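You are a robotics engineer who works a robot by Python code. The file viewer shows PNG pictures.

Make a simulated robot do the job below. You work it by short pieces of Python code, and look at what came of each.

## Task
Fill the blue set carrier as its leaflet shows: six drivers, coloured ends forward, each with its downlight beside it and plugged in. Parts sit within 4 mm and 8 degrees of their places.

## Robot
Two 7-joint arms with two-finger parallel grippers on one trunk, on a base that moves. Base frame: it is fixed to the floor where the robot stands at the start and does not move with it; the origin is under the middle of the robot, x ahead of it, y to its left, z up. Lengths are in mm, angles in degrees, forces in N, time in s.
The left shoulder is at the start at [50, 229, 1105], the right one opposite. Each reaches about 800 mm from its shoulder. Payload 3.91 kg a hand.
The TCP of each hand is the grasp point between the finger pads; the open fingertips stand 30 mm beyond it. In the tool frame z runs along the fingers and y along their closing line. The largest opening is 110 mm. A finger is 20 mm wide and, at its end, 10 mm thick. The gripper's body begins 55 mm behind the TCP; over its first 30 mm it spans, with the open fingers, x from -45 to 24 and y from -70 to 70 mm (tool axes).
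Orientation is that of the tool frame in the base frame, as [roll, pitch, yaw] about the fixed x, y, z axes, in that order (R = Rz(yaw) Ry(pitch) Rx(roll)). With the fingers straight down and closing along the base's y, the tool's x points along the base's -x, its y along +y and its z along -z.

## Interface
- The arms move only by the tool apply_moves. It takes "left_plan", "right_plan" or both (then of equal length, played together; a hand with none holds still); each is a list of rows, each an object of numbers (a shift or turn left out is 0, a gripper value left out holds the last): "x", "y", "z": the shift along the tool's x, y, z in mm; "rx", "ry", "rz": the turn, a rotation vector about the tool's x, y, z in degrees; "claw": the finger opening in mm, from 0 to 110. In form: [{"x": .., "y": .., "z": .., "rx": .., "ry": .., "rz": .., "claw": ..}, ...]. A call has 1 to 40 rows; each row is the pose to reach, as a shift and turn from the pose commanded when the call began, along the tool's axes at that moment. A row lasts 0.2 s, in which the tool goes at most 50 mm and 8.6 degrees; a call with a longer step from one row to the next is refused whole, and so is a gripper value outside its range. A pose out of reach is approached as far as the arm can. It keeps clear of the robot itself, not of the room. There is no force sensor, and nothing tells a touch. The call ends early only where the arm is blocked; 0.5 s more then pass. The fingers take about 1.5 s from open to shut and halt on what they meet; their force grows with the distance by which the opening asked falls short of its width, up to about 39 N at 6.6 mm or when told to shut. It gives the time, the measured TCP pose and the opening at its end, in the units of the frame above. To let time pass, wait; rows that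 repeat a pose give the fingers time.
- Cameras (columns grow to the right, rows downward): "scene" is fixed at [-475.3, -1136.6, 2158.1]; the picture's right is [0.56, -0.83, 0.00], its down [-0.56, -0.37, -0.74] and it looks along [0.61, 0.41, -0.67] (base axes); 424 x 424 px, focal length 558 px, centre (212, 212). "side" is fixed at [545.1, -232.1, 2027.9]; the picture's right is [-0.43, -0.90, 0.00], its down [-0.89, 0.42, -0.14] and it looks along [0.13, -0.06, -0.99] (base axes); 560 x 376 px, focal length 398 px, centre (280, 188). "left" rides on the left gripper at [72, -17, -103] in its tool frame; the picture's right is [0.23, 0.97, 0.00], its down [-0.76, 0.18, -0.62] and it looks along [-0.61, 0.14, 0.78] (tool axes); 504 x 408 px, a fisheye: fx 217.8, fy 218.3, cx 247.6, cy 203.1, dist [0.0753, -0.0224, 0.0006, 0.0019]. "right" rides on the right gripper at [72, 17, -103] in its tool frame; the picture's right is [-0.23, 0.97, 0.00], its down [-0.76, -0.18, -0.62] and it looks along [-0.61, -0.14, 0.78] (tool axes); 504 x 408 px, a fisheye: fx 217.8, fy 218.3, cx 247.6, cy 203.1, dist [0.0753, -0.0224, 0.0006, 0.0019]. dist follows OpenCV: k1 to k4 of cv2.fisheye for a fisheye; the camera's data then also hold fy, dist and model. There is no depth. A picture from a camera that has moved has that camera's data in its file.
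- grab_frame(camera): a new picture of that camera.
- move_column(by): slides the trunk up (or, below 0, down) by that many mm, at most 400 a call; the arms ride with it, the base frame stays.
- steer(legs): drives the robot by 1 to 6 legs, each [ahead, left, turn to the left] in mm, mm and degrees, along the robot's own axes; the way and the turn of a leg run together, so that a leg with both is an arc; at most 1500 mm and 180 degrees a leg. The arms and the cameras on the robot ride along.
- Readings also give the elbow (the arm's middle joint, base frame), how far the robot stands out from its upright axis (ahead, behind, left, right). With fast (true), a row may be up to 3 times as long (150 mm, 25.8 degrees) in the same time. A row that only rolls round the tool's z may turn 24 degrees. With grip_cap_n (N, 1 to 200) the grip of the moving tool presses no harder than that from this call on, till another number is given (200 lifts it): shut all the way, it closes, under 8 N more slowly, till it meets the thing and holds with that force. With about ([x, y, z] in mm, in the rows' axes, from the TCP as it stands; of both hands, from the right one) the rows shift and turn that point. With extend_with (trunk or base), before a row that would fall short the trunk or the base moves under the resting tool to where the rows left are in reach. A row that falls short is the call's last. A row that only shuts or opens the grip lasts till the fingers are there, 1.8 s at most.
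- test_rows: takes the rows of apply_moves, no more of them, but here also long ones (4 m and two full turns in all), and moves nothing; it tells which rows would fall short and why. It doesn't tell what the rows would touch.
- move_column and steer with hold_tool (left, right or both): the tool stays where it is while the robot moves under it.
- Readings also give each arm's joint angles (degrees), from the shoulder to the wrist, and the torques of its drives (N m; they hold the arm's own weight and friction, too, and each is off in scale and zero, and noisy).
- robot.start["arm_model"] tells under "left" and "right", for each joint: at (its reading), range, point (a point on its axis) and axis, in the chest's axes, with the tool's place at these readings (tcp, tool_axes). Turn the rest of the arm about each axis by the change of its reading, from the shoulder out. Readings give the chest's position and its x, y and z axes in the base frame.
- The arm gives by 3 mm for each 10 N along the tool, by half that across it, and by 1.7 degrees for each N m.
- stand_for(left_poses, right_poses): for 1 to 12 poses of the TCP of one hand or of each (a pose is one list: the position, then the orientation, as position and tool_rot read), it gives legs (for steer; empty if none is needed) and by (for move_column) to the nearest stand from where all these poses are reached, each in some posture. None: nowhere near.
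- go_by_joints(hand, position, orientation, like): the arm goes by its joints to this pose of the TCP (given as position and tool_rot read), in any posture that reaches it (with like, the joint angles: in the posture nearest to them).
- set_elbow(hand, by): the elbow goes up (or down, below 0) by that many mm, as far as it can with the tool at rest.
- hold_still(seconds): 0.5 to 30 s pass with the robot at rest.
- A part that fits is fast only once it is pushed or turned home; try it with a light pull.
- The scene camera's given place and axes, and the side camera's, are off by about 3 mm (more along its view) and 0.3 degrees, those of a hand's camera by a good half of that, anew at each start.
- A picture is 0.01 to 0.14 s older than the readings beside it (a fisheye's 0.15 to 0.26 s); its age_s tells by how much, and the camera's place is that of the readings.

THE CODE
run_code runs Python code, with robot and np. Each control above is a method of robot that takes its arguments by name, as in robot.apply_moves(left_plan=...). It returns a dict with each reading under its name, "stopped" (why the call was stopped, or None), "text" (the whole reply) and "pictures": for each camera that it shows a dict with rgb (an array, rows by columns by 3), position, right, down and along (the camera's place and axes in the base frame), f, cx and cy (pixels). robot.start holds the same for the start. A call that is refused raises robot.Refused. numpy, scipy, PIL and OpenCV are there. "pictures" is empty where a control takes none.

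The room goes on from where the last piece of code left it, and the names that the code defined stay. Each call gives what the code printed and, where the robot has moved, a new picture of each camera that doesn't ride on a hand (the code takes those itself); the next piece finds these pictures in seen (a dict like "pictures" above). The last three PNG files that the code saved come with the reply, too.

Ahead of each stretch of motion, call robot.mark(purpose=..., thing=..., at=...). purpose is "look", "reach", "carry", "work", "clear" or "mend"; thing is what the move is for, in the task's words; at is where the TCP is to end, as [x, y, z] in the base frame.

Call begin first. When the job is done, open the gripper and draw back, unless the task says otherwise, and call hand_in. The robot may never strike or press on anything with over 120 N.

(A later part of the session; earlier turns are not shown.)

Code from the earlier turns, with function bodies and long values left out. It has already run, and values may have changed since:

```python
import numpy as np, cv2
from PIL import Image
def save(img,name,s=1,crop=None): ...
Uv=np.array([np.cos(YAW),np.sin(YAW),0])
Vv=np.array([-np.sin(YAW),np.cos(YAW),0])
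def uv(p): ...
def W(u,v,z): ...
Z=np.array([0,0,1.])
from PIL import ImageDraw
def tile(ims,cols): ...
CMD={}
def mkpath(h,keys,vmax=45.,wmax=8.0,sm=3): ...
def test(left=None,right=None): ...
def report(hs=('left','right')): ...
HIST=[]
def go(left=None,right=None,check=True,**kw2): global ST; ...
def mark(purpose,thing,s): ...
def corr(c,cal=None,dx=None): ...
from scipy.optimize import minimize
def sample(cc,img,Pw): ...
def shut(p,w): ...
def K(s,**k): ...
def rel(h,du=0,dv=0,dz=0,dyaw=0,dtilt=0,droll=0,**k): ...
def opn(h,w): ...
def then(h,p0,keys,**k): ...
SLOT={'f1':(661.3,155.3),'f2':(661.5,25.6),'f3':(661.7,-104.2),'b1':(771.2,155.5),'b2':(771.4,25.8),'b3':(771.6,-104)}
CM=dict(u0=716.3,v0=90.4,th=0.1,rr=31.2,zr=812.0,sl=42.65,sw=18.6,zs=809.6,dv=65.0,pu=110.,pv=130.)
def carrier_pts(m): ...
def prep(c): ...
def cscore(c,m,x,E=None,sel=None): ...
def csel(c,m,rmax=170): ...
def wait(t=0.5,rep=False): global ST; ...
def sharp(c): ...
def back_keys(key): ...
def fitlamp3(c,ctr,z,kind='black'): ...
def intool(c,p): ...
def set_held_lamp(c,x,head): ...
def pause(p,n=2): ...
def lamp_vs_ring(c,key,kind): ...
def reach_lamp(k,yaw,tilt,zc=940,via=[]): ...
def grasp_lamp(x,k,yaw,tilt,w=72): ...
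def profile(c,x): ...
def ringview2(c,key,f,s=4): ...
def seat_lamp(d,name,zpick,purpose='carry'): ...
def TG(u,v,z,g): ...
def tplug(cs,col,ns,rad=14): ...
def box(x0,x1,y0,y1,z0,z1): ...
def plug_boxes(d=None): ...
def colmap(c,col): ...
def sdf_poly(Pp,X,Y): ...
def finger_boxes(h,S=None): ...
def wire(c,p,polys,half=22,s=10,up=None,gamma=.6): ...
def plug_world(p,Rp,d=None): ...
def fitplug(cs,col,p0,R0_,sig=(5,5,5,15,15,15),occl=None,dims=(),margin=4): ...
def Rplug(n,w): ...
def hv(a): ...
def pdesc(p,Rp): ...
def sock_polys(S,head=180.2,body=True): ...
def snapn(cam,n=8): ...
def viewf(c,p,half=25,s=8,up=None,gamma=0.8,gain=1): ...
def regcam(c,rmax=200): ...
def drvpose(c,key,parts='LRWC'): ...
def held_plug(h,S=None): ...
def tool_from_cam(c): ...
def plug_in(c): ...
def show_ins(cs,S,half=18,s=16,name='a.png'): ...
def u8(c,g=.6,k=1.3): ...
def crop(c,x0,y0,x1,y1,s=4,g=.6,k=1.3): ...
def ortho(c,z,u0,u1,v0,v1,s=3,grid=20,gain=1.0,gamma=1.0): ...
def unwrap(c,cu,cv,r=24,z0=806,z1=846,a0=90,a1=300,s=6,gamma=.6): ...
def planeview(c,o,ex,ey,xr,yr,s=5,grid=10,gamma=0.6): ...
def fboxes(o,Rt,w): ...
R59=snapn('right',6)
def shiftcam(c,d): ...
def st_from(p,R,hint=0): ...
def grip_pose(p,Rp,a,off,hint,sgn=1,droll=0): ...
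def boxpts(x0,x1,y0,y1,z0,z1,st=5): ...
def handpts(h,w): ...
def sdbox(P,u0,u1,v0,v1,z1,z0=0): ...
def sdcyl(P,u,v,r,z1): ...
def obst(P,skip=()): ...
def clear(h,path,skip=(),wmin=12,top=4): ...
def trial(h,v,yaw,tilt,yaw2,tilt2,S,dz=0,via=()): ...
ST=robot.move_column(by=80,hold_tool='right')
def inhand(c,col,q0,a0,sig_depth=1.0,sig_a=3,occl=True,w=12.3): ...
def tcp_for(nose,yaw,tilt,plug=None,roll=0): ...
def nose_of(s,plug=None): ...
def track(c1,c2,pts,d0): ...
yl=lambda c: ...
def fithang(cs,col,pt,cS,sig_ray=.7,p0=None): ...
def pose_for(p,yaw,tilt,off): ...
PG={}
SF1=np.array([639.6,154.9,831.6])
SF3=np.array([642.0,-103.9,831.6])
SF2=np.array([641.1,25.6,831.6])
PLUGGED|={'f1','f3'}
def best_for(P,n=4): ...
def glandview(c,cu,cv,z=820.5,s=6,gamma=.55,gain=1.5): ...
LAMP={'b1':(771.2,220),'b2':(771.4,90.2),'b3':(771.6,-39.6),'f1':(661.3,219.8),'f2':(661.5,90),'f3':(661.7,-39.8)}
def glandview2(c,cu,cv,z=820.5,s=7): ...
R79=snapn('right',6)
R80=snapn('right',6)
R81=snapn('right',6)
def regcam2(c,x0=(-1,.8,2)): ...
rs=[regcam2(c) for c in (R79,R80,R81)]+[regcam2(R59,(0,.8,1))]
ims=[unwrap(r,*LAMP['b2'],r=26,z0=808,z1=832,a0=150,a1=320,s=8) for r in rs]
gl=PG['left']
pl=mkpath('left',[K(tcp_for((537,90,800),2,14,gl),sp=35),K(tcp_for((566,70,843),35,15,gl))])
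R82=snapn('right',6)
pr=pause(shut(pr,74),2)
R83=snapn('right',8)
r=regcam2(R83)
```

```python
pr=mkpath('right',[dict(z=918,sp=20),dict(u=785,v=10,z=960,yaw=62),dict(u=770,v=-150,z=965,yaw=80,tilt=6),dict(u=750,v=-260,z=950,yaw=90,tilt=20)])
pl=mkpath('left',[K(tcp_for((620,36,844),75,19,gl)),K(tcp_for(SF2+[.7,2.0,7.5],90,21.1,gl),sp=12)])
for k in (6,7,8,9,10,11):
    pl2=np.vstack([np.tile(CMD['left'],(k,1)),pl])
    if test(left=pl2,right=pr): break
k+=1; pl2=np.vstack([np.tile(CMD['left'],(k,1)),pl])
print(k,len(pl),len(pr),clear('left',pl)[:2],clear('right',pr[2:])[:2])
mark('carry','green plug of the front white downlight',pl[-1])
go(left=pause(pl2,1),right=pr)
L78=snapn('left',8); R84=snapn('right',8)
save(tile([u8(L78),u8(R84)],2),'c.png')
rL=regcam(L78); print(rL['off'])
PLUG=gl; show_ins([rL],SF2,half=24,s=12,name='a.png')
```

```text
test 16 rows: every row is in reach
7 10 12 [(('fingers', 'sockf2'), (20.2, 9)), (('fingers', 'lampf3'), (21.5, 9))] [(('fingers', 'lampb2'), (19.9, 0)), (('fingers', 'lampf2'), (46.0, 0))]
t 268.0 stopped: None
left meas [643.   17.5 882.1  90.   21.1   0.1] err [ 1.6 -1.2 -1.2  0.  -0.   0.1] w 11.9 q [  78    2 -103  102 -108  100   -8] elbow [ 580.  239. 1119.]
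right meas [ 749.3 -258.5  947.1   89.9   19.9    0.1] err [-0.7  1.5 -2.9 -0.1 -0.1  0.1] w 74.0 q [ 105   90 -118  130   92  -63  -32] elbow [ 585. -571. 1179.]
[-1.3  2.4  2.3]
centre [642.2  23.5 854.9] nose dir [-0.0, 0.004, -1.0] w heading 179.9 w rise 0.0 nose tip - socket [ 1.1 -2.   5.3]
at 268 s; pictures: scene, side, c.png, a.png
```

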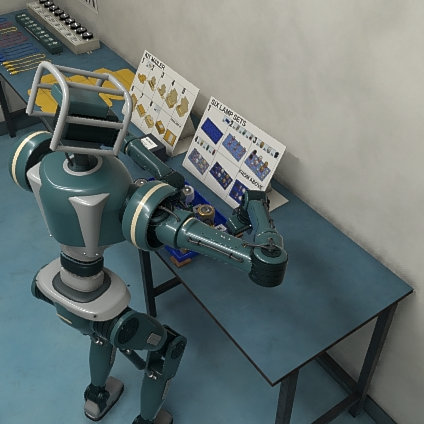

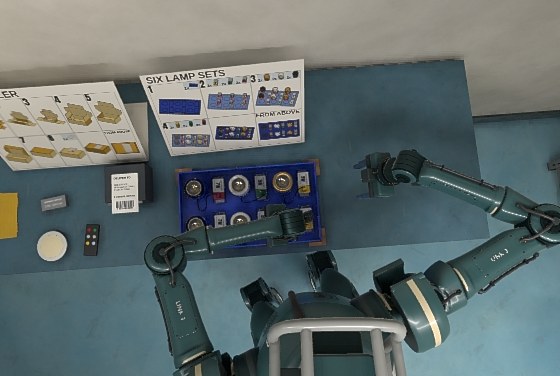

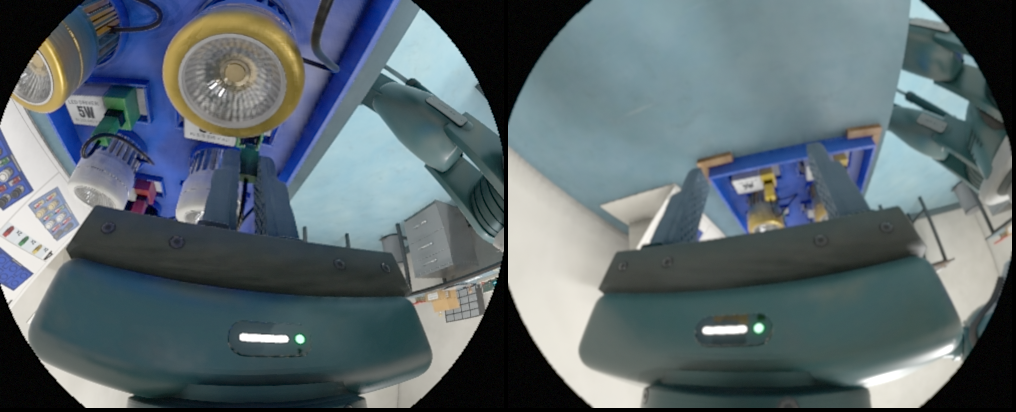

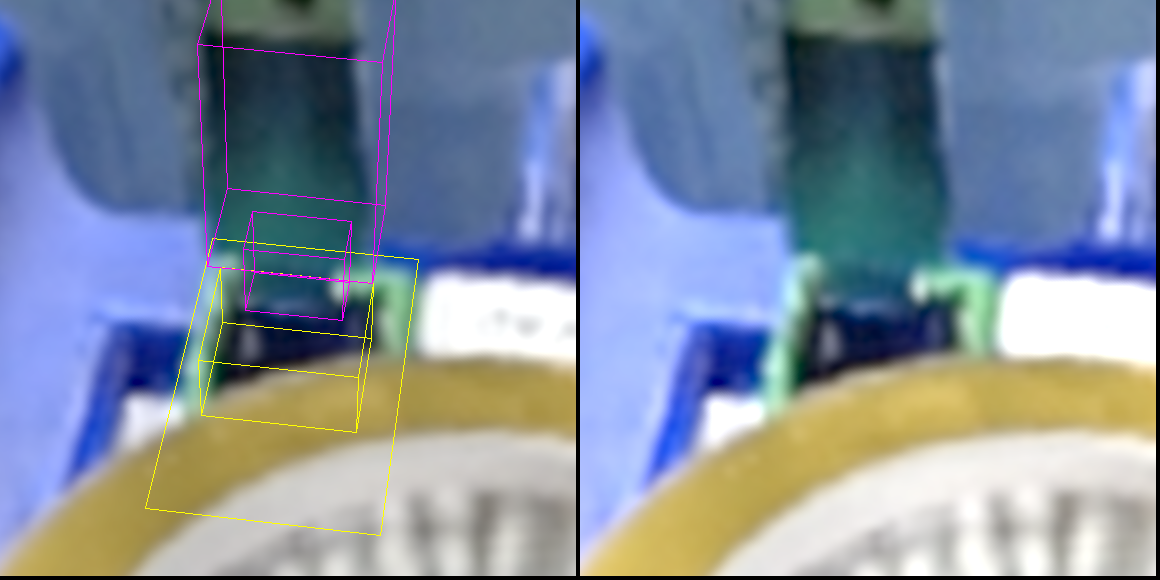

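```python
pl=mkpath('left',[rel('left',dv=-.7,du=.2,dz=-2.5,sp=3),rel('left',dv=-.7,du=.2,dz=-17,sp=3.5)],sm=2)
mark('work','green plug of the front white downlight',pl[-1])
go(left=pause(pl,1)); print(ST['left_joint torques'],HIST[-2]['left_joint torques'])
L79=snapn('left',8); rL=regcam(L79); print(rL['off']); show_ins([rL],SF2,half=24,s=12,name='a.png')
```

```text
t 269.7 stopped: None
left meas [641.6  19.1 869.2  90.2  21.9   0.2] err [0.1 1.1 2.9 0.2 0.8 0.2] w 11.9 q [  77    1 -104  100 -109  100   -8] elbow [ 580.  234. 1111.]
[7.6, -2.58, 4.49, 0.29, -0.02, -1.73, -0.15] [11.76, -0.27, 6.02, -0.14, -0.19, 0.35, -0.19]
[-0.3  2.4  1.8]
centre [642.3  24.7 842.6] nose dir [0.002, 0.018, -1.0] w heading -180.0 w rise -0.1 nose tip - socket [ 1.2 -0.5 -7. ]
at 270 s; pictures: scene, side, a.png
```

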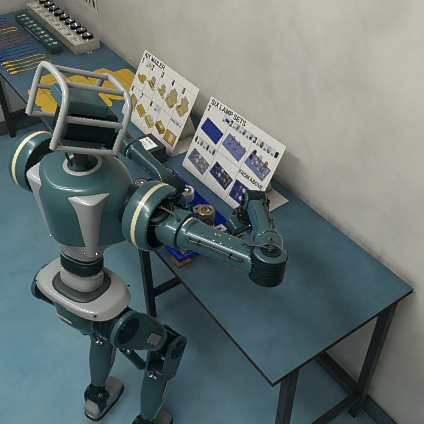

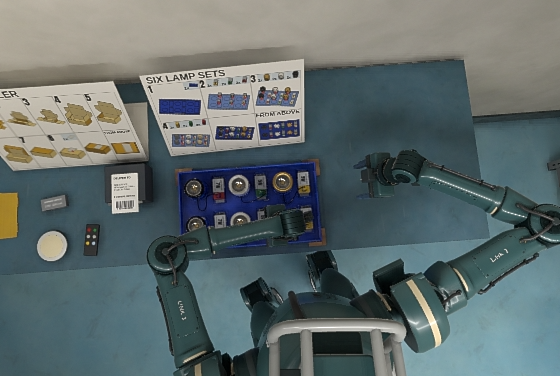

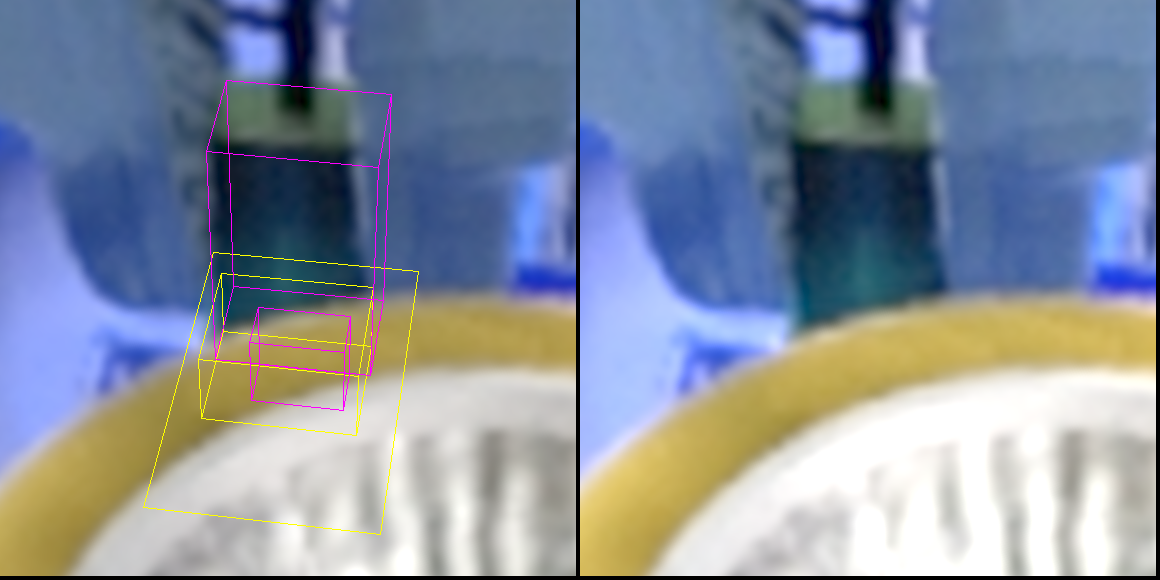

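```python
pl=mkpath('left',[rel('left',dz=-8,sp=3.5)],sm=2)
mark('work','green plug of the front white downlight',pl[-1])
go(left=pause(pl,1)); print(ST['left_joint torques'])
L80=snapn('left',8); rL=regcam(L80); print(rL['off']); show_ins([rL],SF2,half=24,s=12,name='a.png')
```

```text
t 270.8 stopped: None
left meas [642.6  18.3 869.9  90.2  22.5   0.2] err [ 1.   0.3 11.6  0.2  1.4  0.2] w 11.9 q [  77    1 -105  100 -109  100   -8] elbow [ 579.  231. 1113.]
[2.18, -2.49, 0.48, -1.81, -0.22, -3.87, -0.16]
[-0.3  3.3  2.2]
centre [642.6  24.6 842.1] nose dir [0.005, 0.031, -1.0] w heading 179.9 w rise -0.3 nose tip - socket [ 1.6 -0.5 -7.5]
at 271 s; pictures: scene, side, a.png
```

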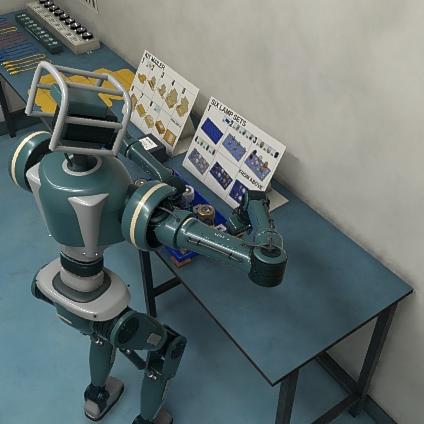

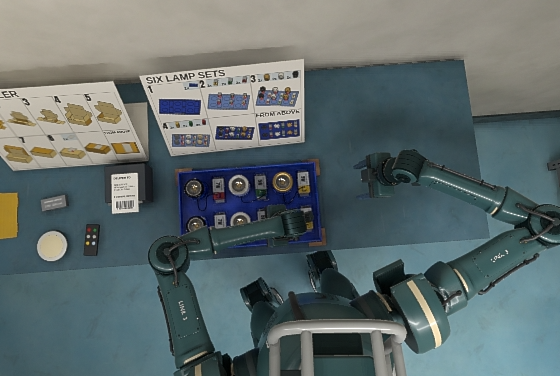

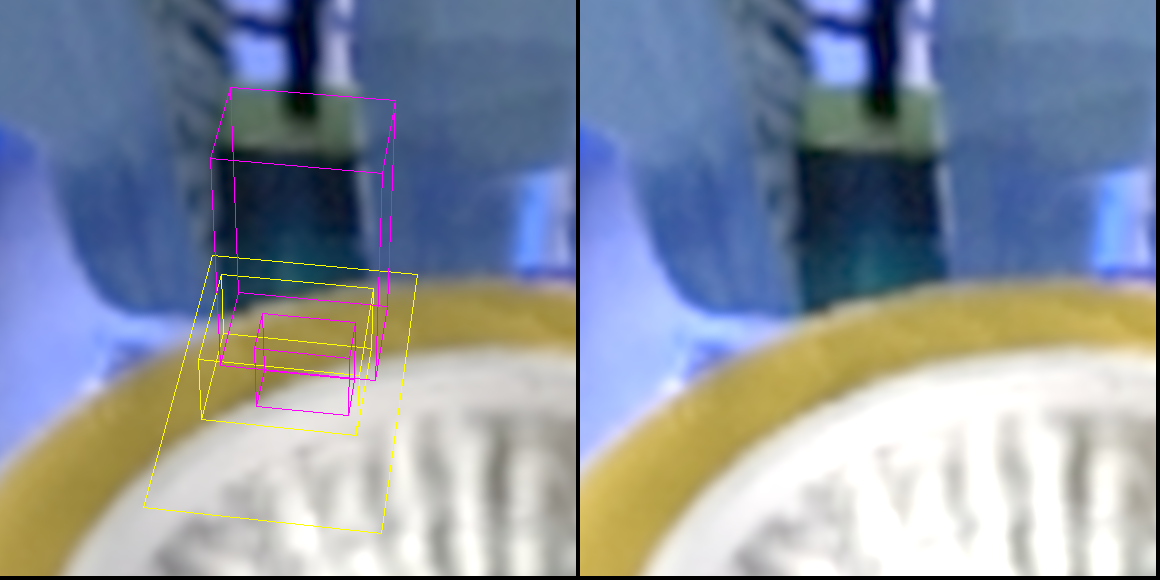

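```python
pl=mkpath('left',[K(CMD['left'],z=873.8,sp=9)],sm=2)
mark('work','green plug of the front white downlight',pl[-1])
go(left=pause(pl,1)); print(ST['left_joint torques'])
L81=snapn('left',8); PLUGGED.add('f2')
save(tile([crop(L79,170,90,300,200,5),crop(L81,170,90,300,200,5)],2),'a.png')
a_=shut(mkpath('left',[K(CMD['left'],z=870,n=1)],sm=1),26)
for end in (dict(u=560,v=100,z=930,yaw=10,tilt=22,claw=70),dict(u=570,v=110,z=935,yaw=15,tilt=18,claw=70),dict(u=580,v=120,z=940,yaw=20,tilt=15,claw=70)):
    pl=then('left',a_,[dict(v=0,z=917,sp=22),dict(u=620,v=25,z=945,yaw=72,claw=40),end]); print(clear('left',pl[4:])[:2]); test(left=pl)
```

```text
t 271.9 stopped: None
left meas [640.4  18.5 872.4  90.   21.3  -0. ] err [-1.1  0.5 -1.4  0.   0.2 -0. ] w 11.9 q [  78    2 -104  101 -108  100   -8] elbow [ 576.  237. 1116.]
[11.01, -1.94, 6.85, -0.19, -0.22, -0.08, -0.2]
[(('fingers', 'lampf3'), (17.3, 0)), (('fingers', 'sockf2'), (26.8, 0))]
test 17 rows: left hand would fall short: row 16, 17 (row 16: joint 4 at its end (1 is at the shoulder); short by 6.0 mm and 3.0 degrees; the last pose is in reach with the trunk moved by 50.0 mm; with extend_with the robot looks for a place from which the rows are in reach)
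[(('fingers', 'lampf3'), (17.6, 0)), (('fingers', 'sockf2'), (27.7, 0))]
test 16 rows: every row is in reach
[(('fingers', 'lampf3'), (17.1, 0)), (('fingers', 'sockf2'), (26.1, 0))]
test 16 rows: every row is in reach
at 272 s; pictures: scene, side, a.png
```

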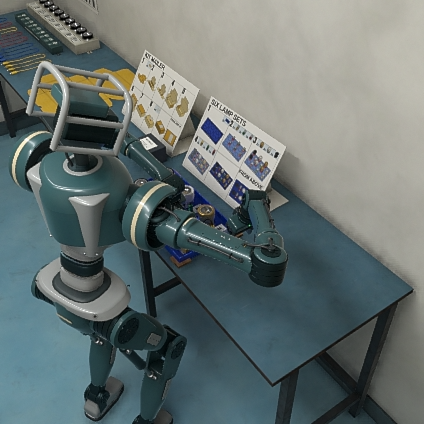

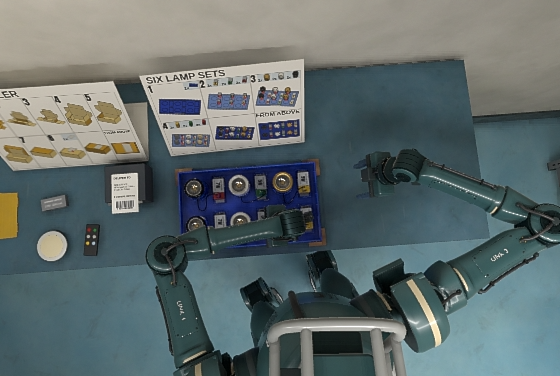

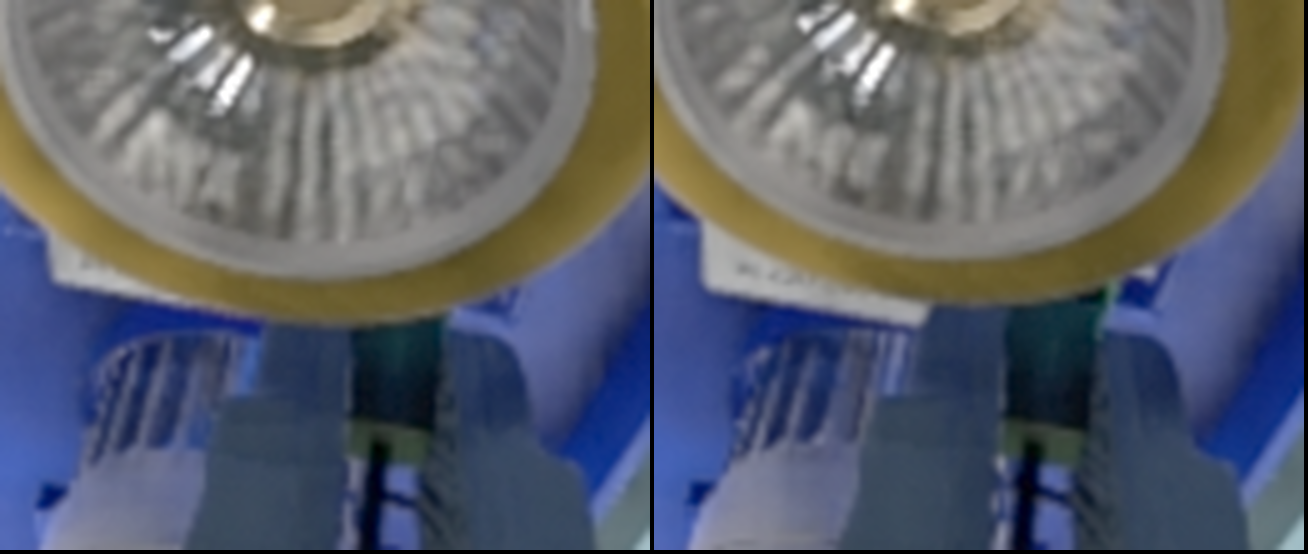

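```python
pl=then('left',a_,[dict(v=0,z=917,sp=22),dict(u=620,v=25,z=945,yaw=72,claw=40),dict(u=570,v=110,z=935,yaw=15,tilt=18,claw=70)])
mark('clear','green plug of the front white downlight',pl[-1])
go(left=pause(pl,1))
L82=snapn('left',10); R85=snapn('right',10); cS=snapn('side',16)
rL=regcam(L82,rmax=300); print(rL['off'])
save(cv2.resize(u8(L82),None,fx=2.4,fy=2.4,interpolation=cv2.INTER_CUBIC),'a.png')
save(tile([viewf(L82,W(*s)+6*Z,24,9,Z,.6,1.3) for s in (SF1,SF2,SF3)]+[viewf(R85,W(*s)+6*Z,24,9,Z,.6,1.3) for s in (np.array([751.5,-104,831.6]),SF3)]+[viewf(L78,W(750.2,27,838),24,9,Z,.6,1.3)],3),'b.png')
save(ortho(corr(cS),825,560,860,-170,300,s=3,grid=0,gamma=.8),'c.png')
```

```text
t 276.2 stopped: None
left meas [570.4 108.3 934.1  15.   18.3   0.1] err [ 0.4 -1.7 -0.9 -0.   0.3  0.1] w 69.9 q [  99   32 -118  143 -122   76  -70] elbow [ 491.  372. 1220.]
[1.3 1.1 1.7]
at 276 s; pictures: scene, side, a.png, b.png, c.png
```

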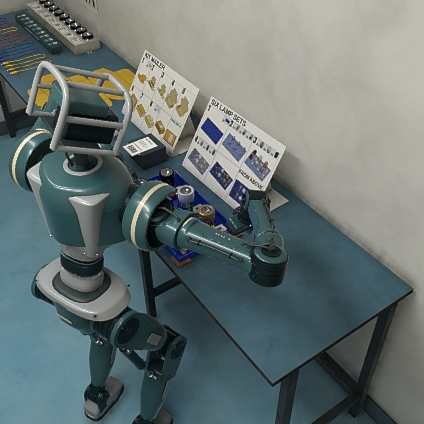

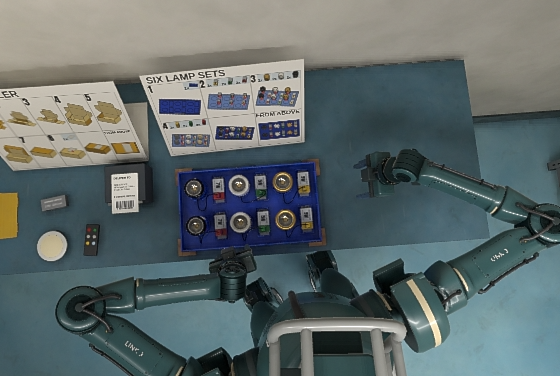

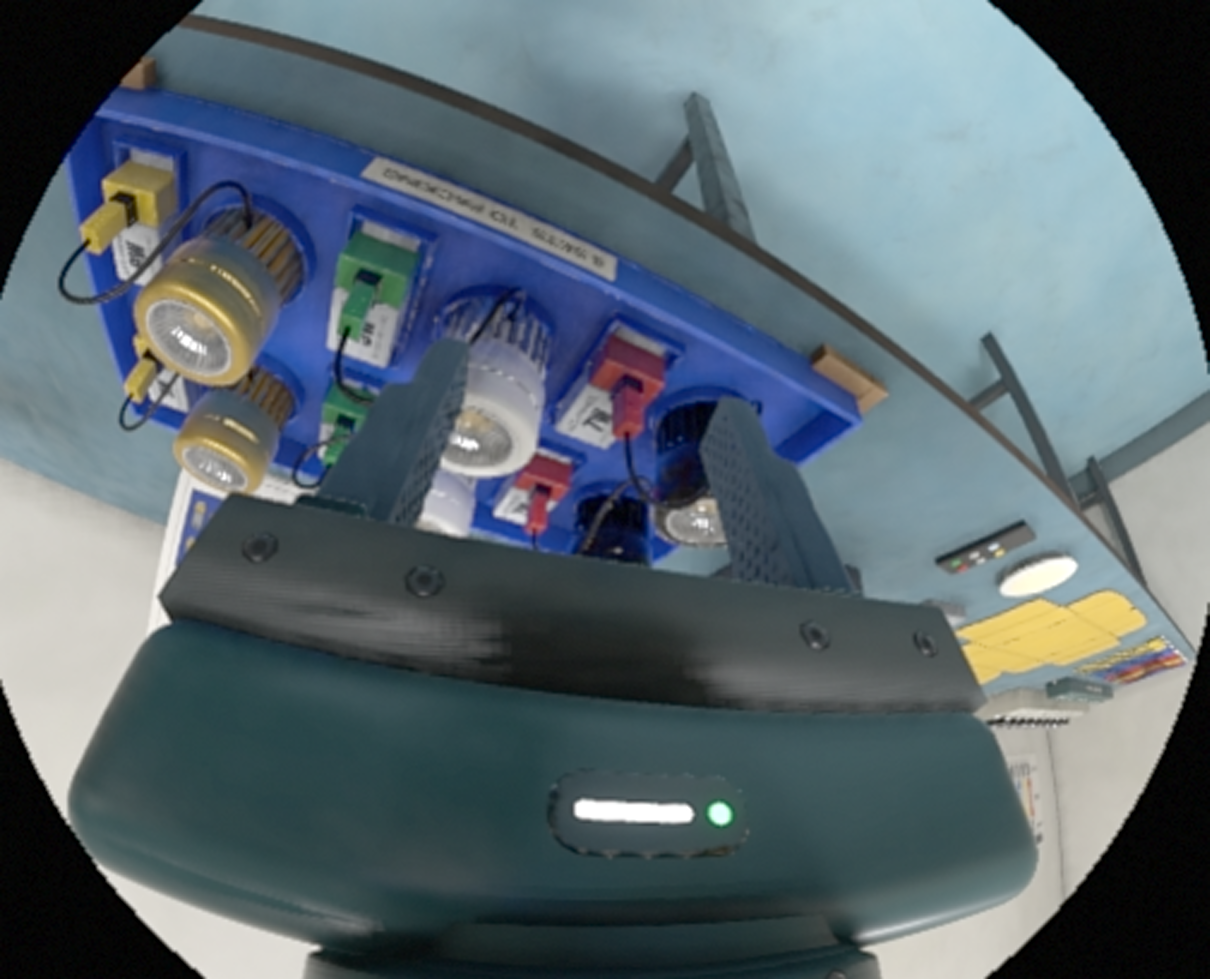

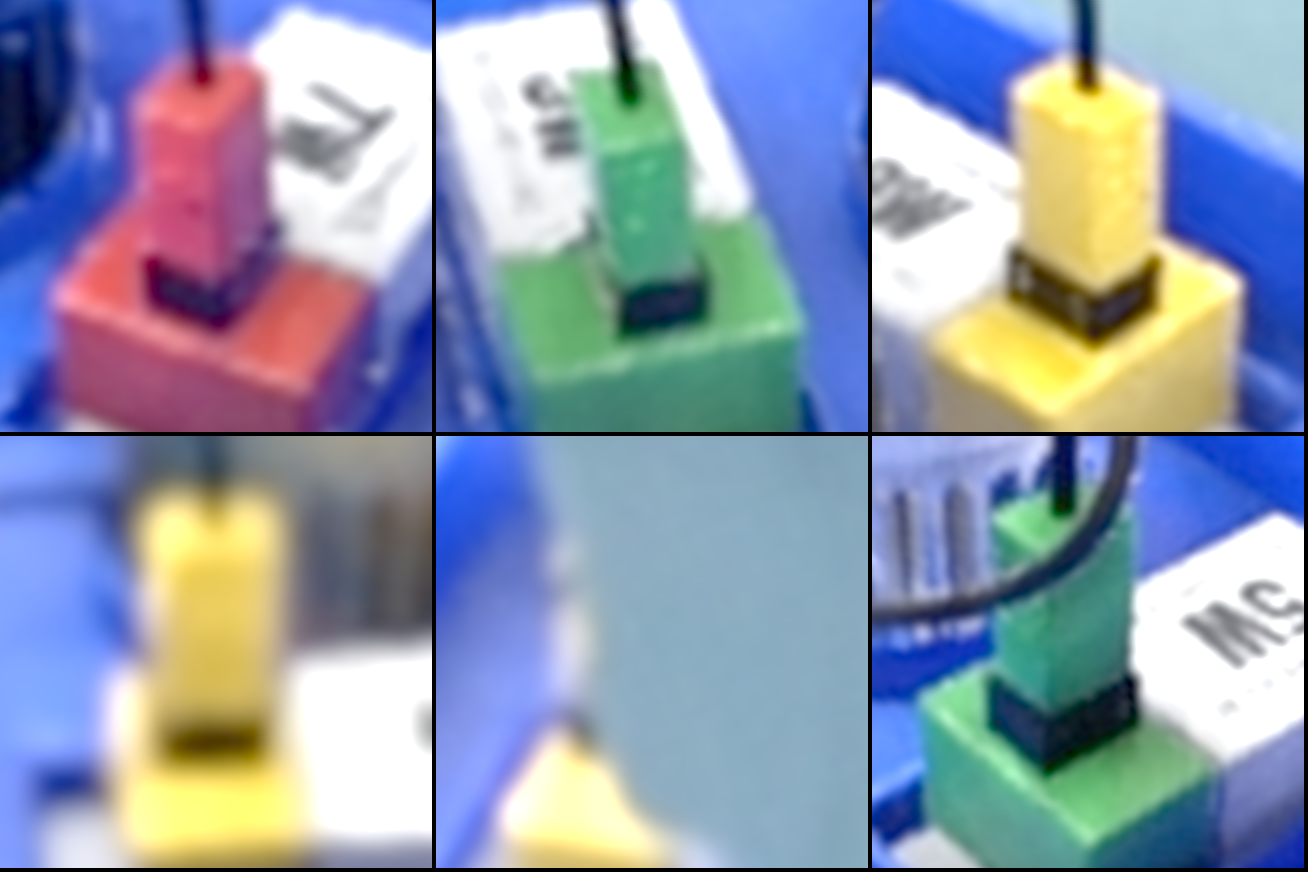

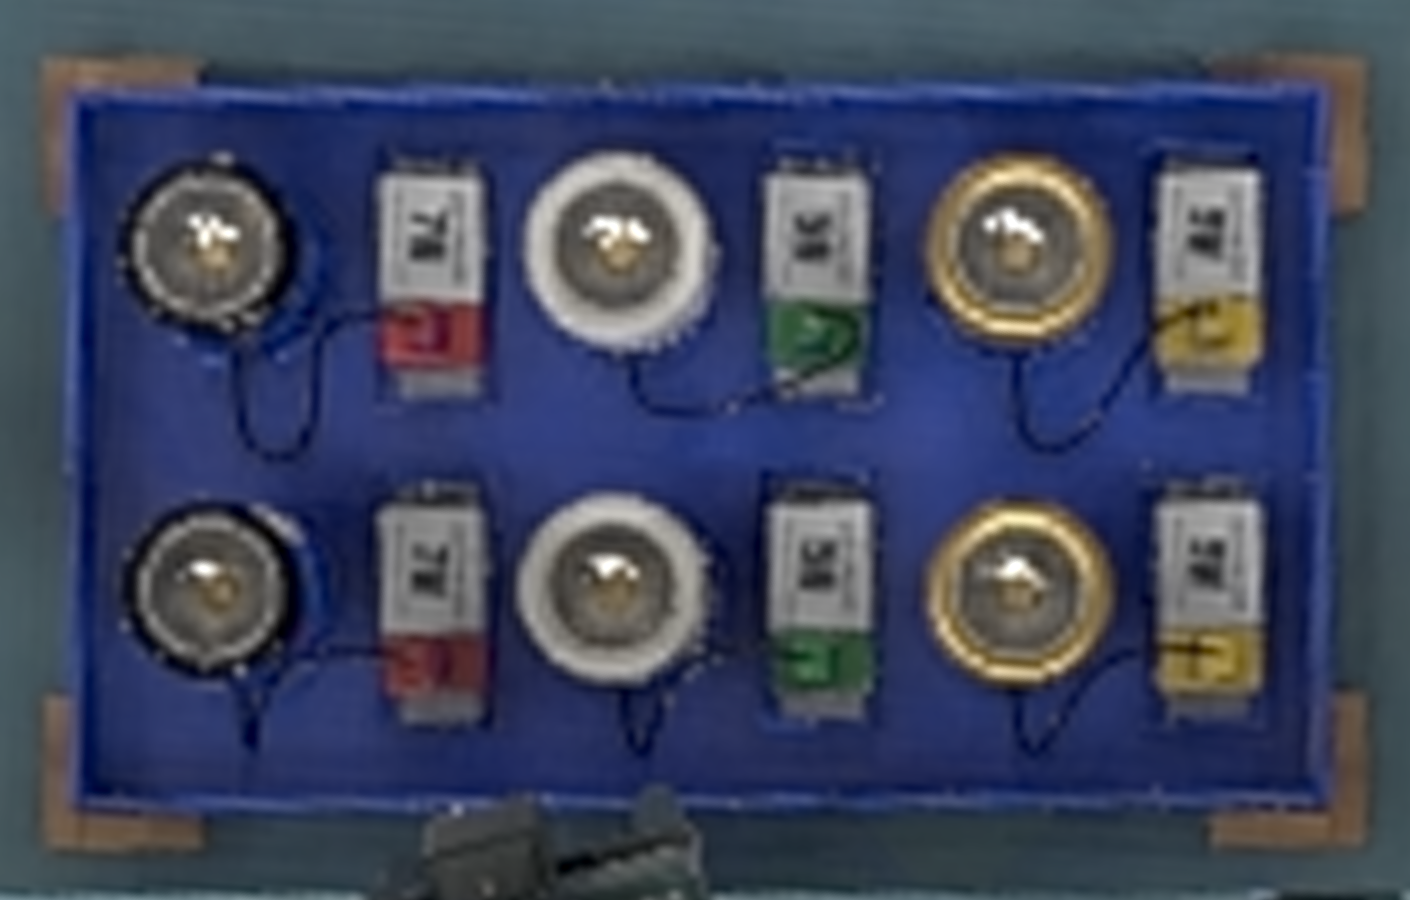

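```python
def overlay(c,z,circles=(),rects=(),s=3.2):
    u0,u1,v0,v1=585,840,-150,280
    I=Image.fromarray(ortho(corr(c),z,u0,u1,v0,v1,s=s,grid=0,gamma=.75)); d=ImageDraw.Draw(I); f=lambda u,v:((v1-v)*s,(u1-u)*s)
    for u,v,r in circles: d.ellipse([*f(u+r,v+r),*f(u-r,v-r)],outline=(0,255,0))
    for u,v,a,b in rects: d.rectangle([*f(u+a,v+b),*f(u-a,v-b)],outline=(0,255,0))
    return np.array(I)
save(overlay(cS,870,circles=[(u,v,29) for u,v in LAMP.values()]),'a.png')
save(overlay(cS,824.6,rects=[(u,v,31,16.1) for u,v in SLOT.values()]),'b.png')
save(tile([glandview(cS,*LAMP[k],z=817,gamma=.7) for k in LAMP],3),'c.png')
g=cS['rgb'].astype(np.float32).mean(2)
for k,(u,v) in SLOT.items():
    uu,vv=np.meshgrid(np.arange(u-18,u+38,.5),np.arange(v-22,v+22,.5),indexing='ij'); P=uu[...,None]*Uv+vv[...,None]*Vv+824.6*Z
    m=sample(corr(cS),cS['rgb'].astype(np.float32).min(2),P.reshape(-1,3)).reshape(uu.shape)>75
    pts=np.c_[uu[m],vv[m]].astype(np.float32); (cu,cv),(a,b),ang=cv2.minAreaRect(pts); ang=(ang+45)%90-45
    print(k,'label centre - slot centre %.1f %.1f size %.1f %.1f angle %.1f'%(cu-u,cv-v,a,b,ang))
```

```text
f1 label centre - slot centre 8.5 1.0 size 33.0 41.0 angle 0.0
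f2 label centre - slot centre 10.0 0.8 size 32.5 42.0 angle 0.0
f3 label centre - slot centre 10.5 0.5 size 42.5 34.3 angle 1.1
b1 label centre - slot centre 9.3 0.5 size 35.0 43.5 angle 0.0
b2 label centre - slot centre 9.5 1.7 size 34.5 43.0 angle 0.0
b3 label centre - slot centre 9.5 1.0 size 34.0 45.0 angle 0.0
at 276 s; pictures: a.png, b.png, c.png
```

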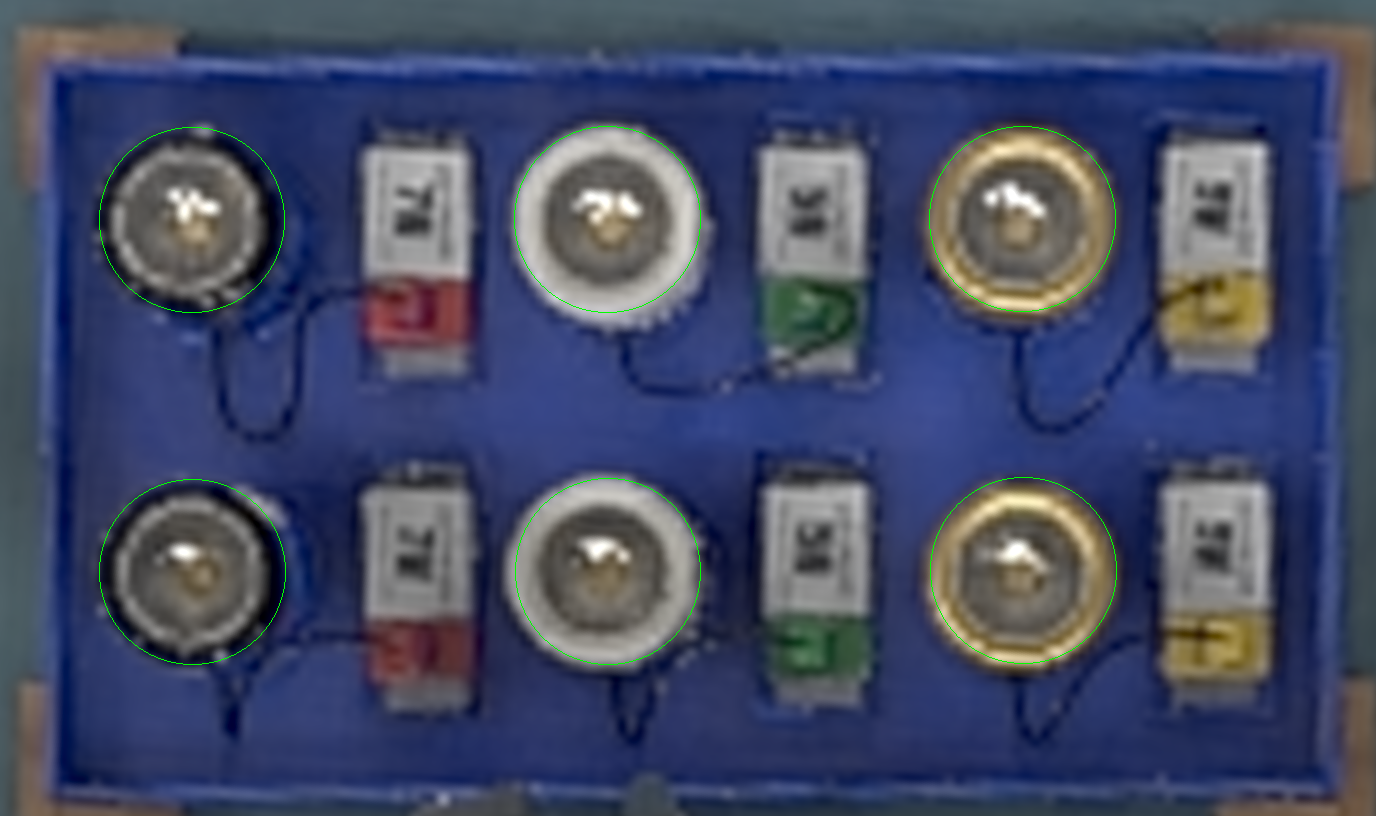

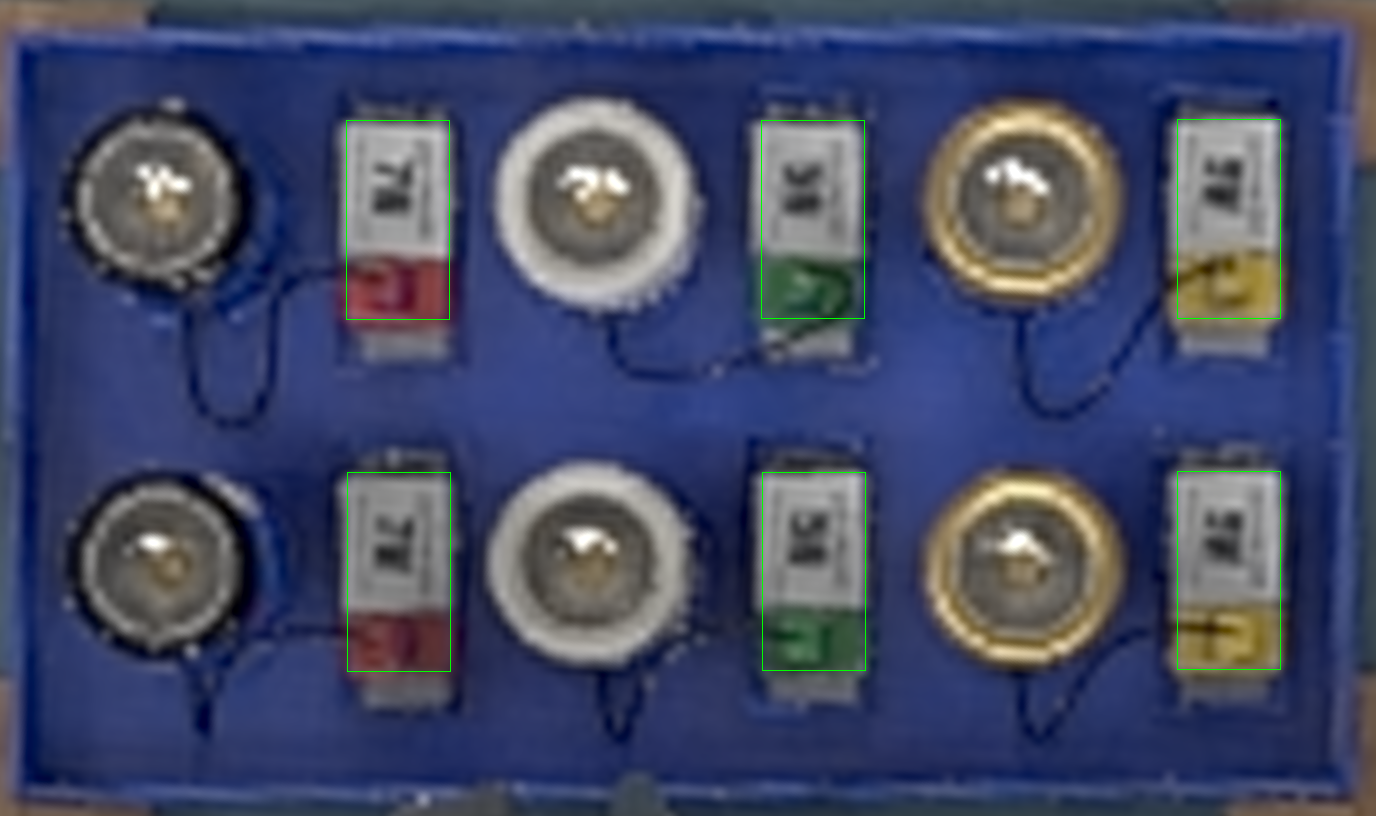

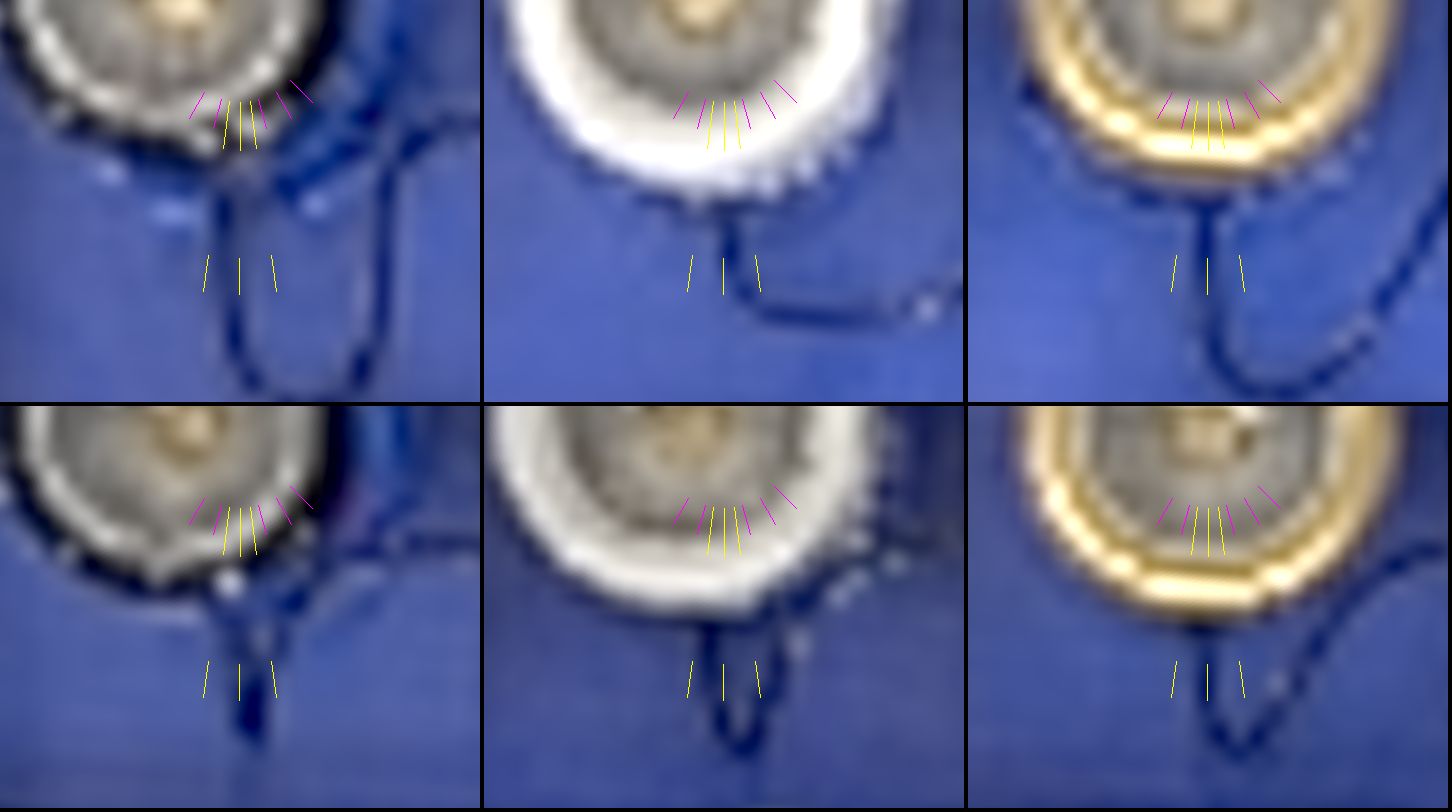

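```python
pl=mkpath('left',[dict(u=575,v=330,z=990,yaw=15,tilt=8)])
print(clear('left',pl)[:2])
mark('clear','set carrier',pl[-1])
go(left=pl)
cS=snapn('side',12)
s0=robot.start['pictures']['side']['rgb']
save(tile([cv2.resize(np.array(s0)[40:290],None,fx=2.4,fy=2.4,interpolation=cv2.INTER_CUBIC),cv2.resize(np.clip(cS['rgb'],0,255).astype(np.uint8)[40:290],None,fx=2.4,fy=2.4,interpolation=cv2.INTER_CUBIC)],1),'a.png')
save(tile([glandview(cS,*LAMP[k],z=817,gamma=.7) for k in LAMP],3),'c.png'); report()
```

```text
[(('fingers', 'lampf2'), (51.9, 0)), (('fingers', 'lampf1'), (75.2, 1))]
t 278.3 stopped: None
left meas [574.7 330.4 991.   15.    8.1   0.4] err [-0.3  0.4  1.  -0.   0.1  0.4] w 69.9 q [ 116   74 -121  125  -93   75 -136] elbow [ 277.  447. 1223.]
left meas [574.7 330.4 991.   15.    8.1   0.4] err [-0.3  0.4  1.  -0.   0.1  0.4] w 69.9 q [ 116   74 -121  125  -93   75 -136] elbow [ 277.  447. 1223.]
right meas [ 748.6 -257.8  949.1   89.5   20.4   -0.2] err [-1.4  2.2 -0.9 -0.5  0.4 -0.2] w 74.0 q [ 105   90 -118  129   92  -62  -32] elbow [ 590. -570. 1184.]
at 278 s; pictures: scene, side, a.png, c.png
```

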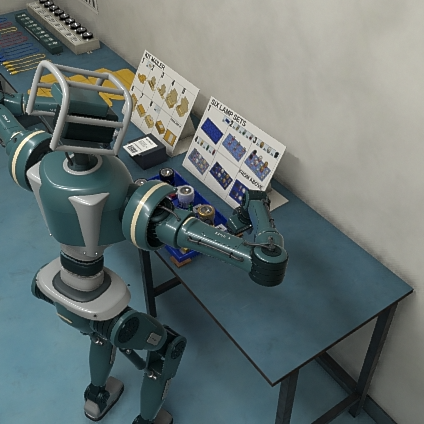

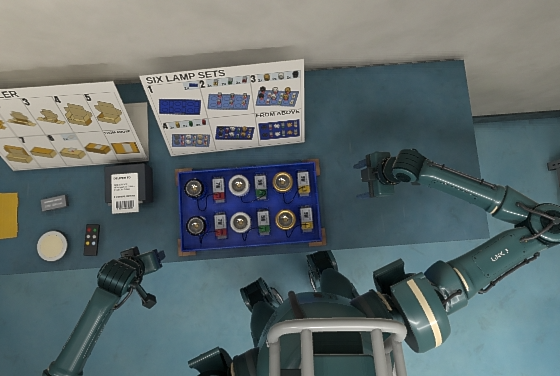

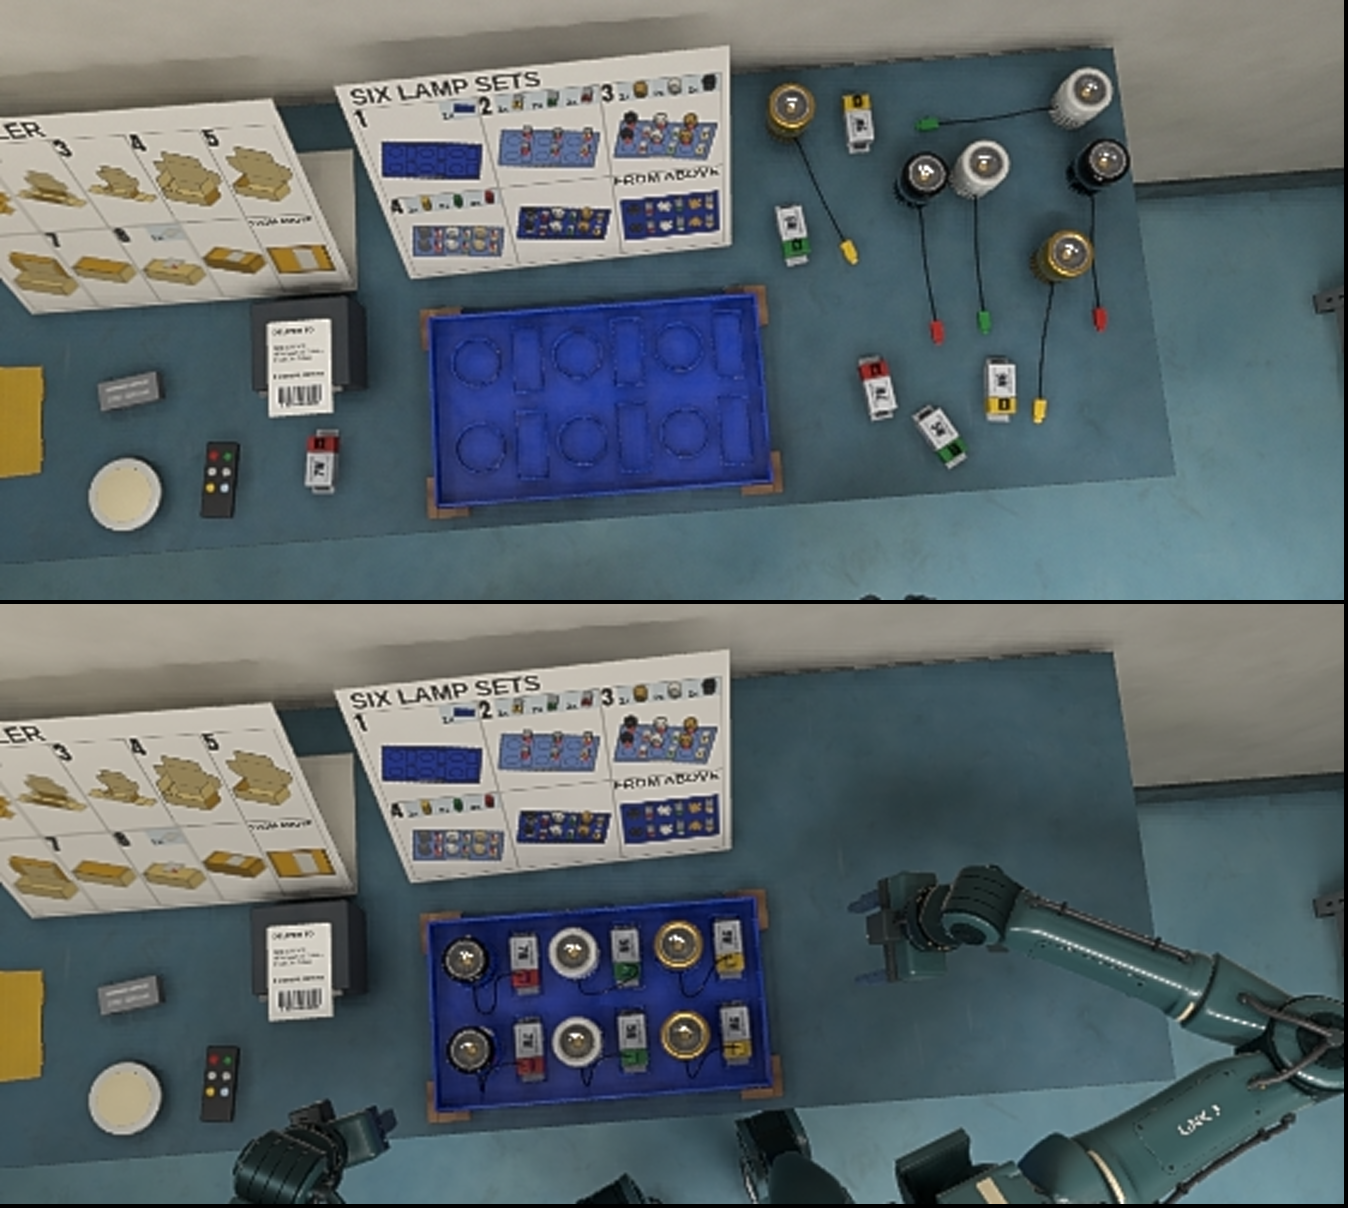

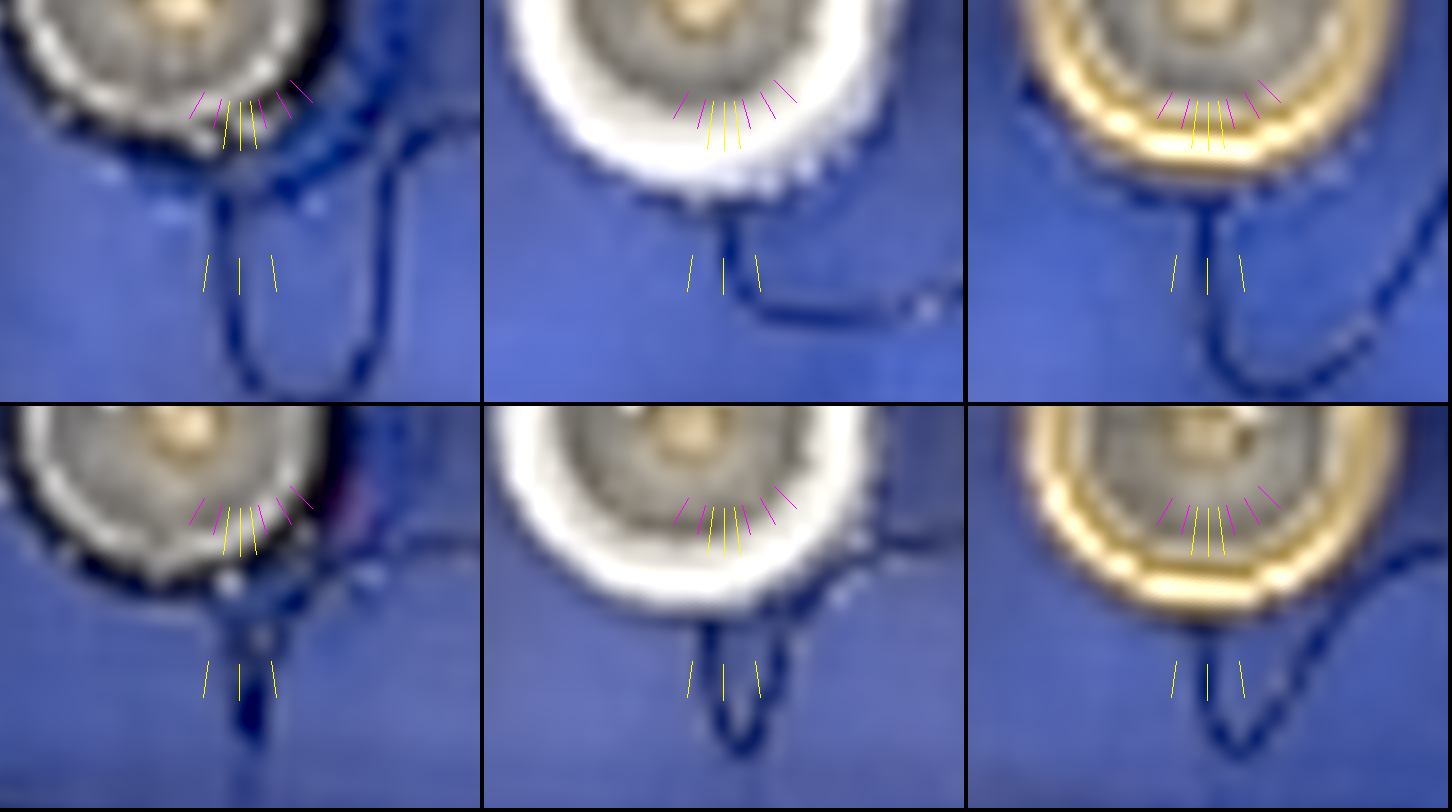

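Request:
hand_in()

```text
Handed in.
```

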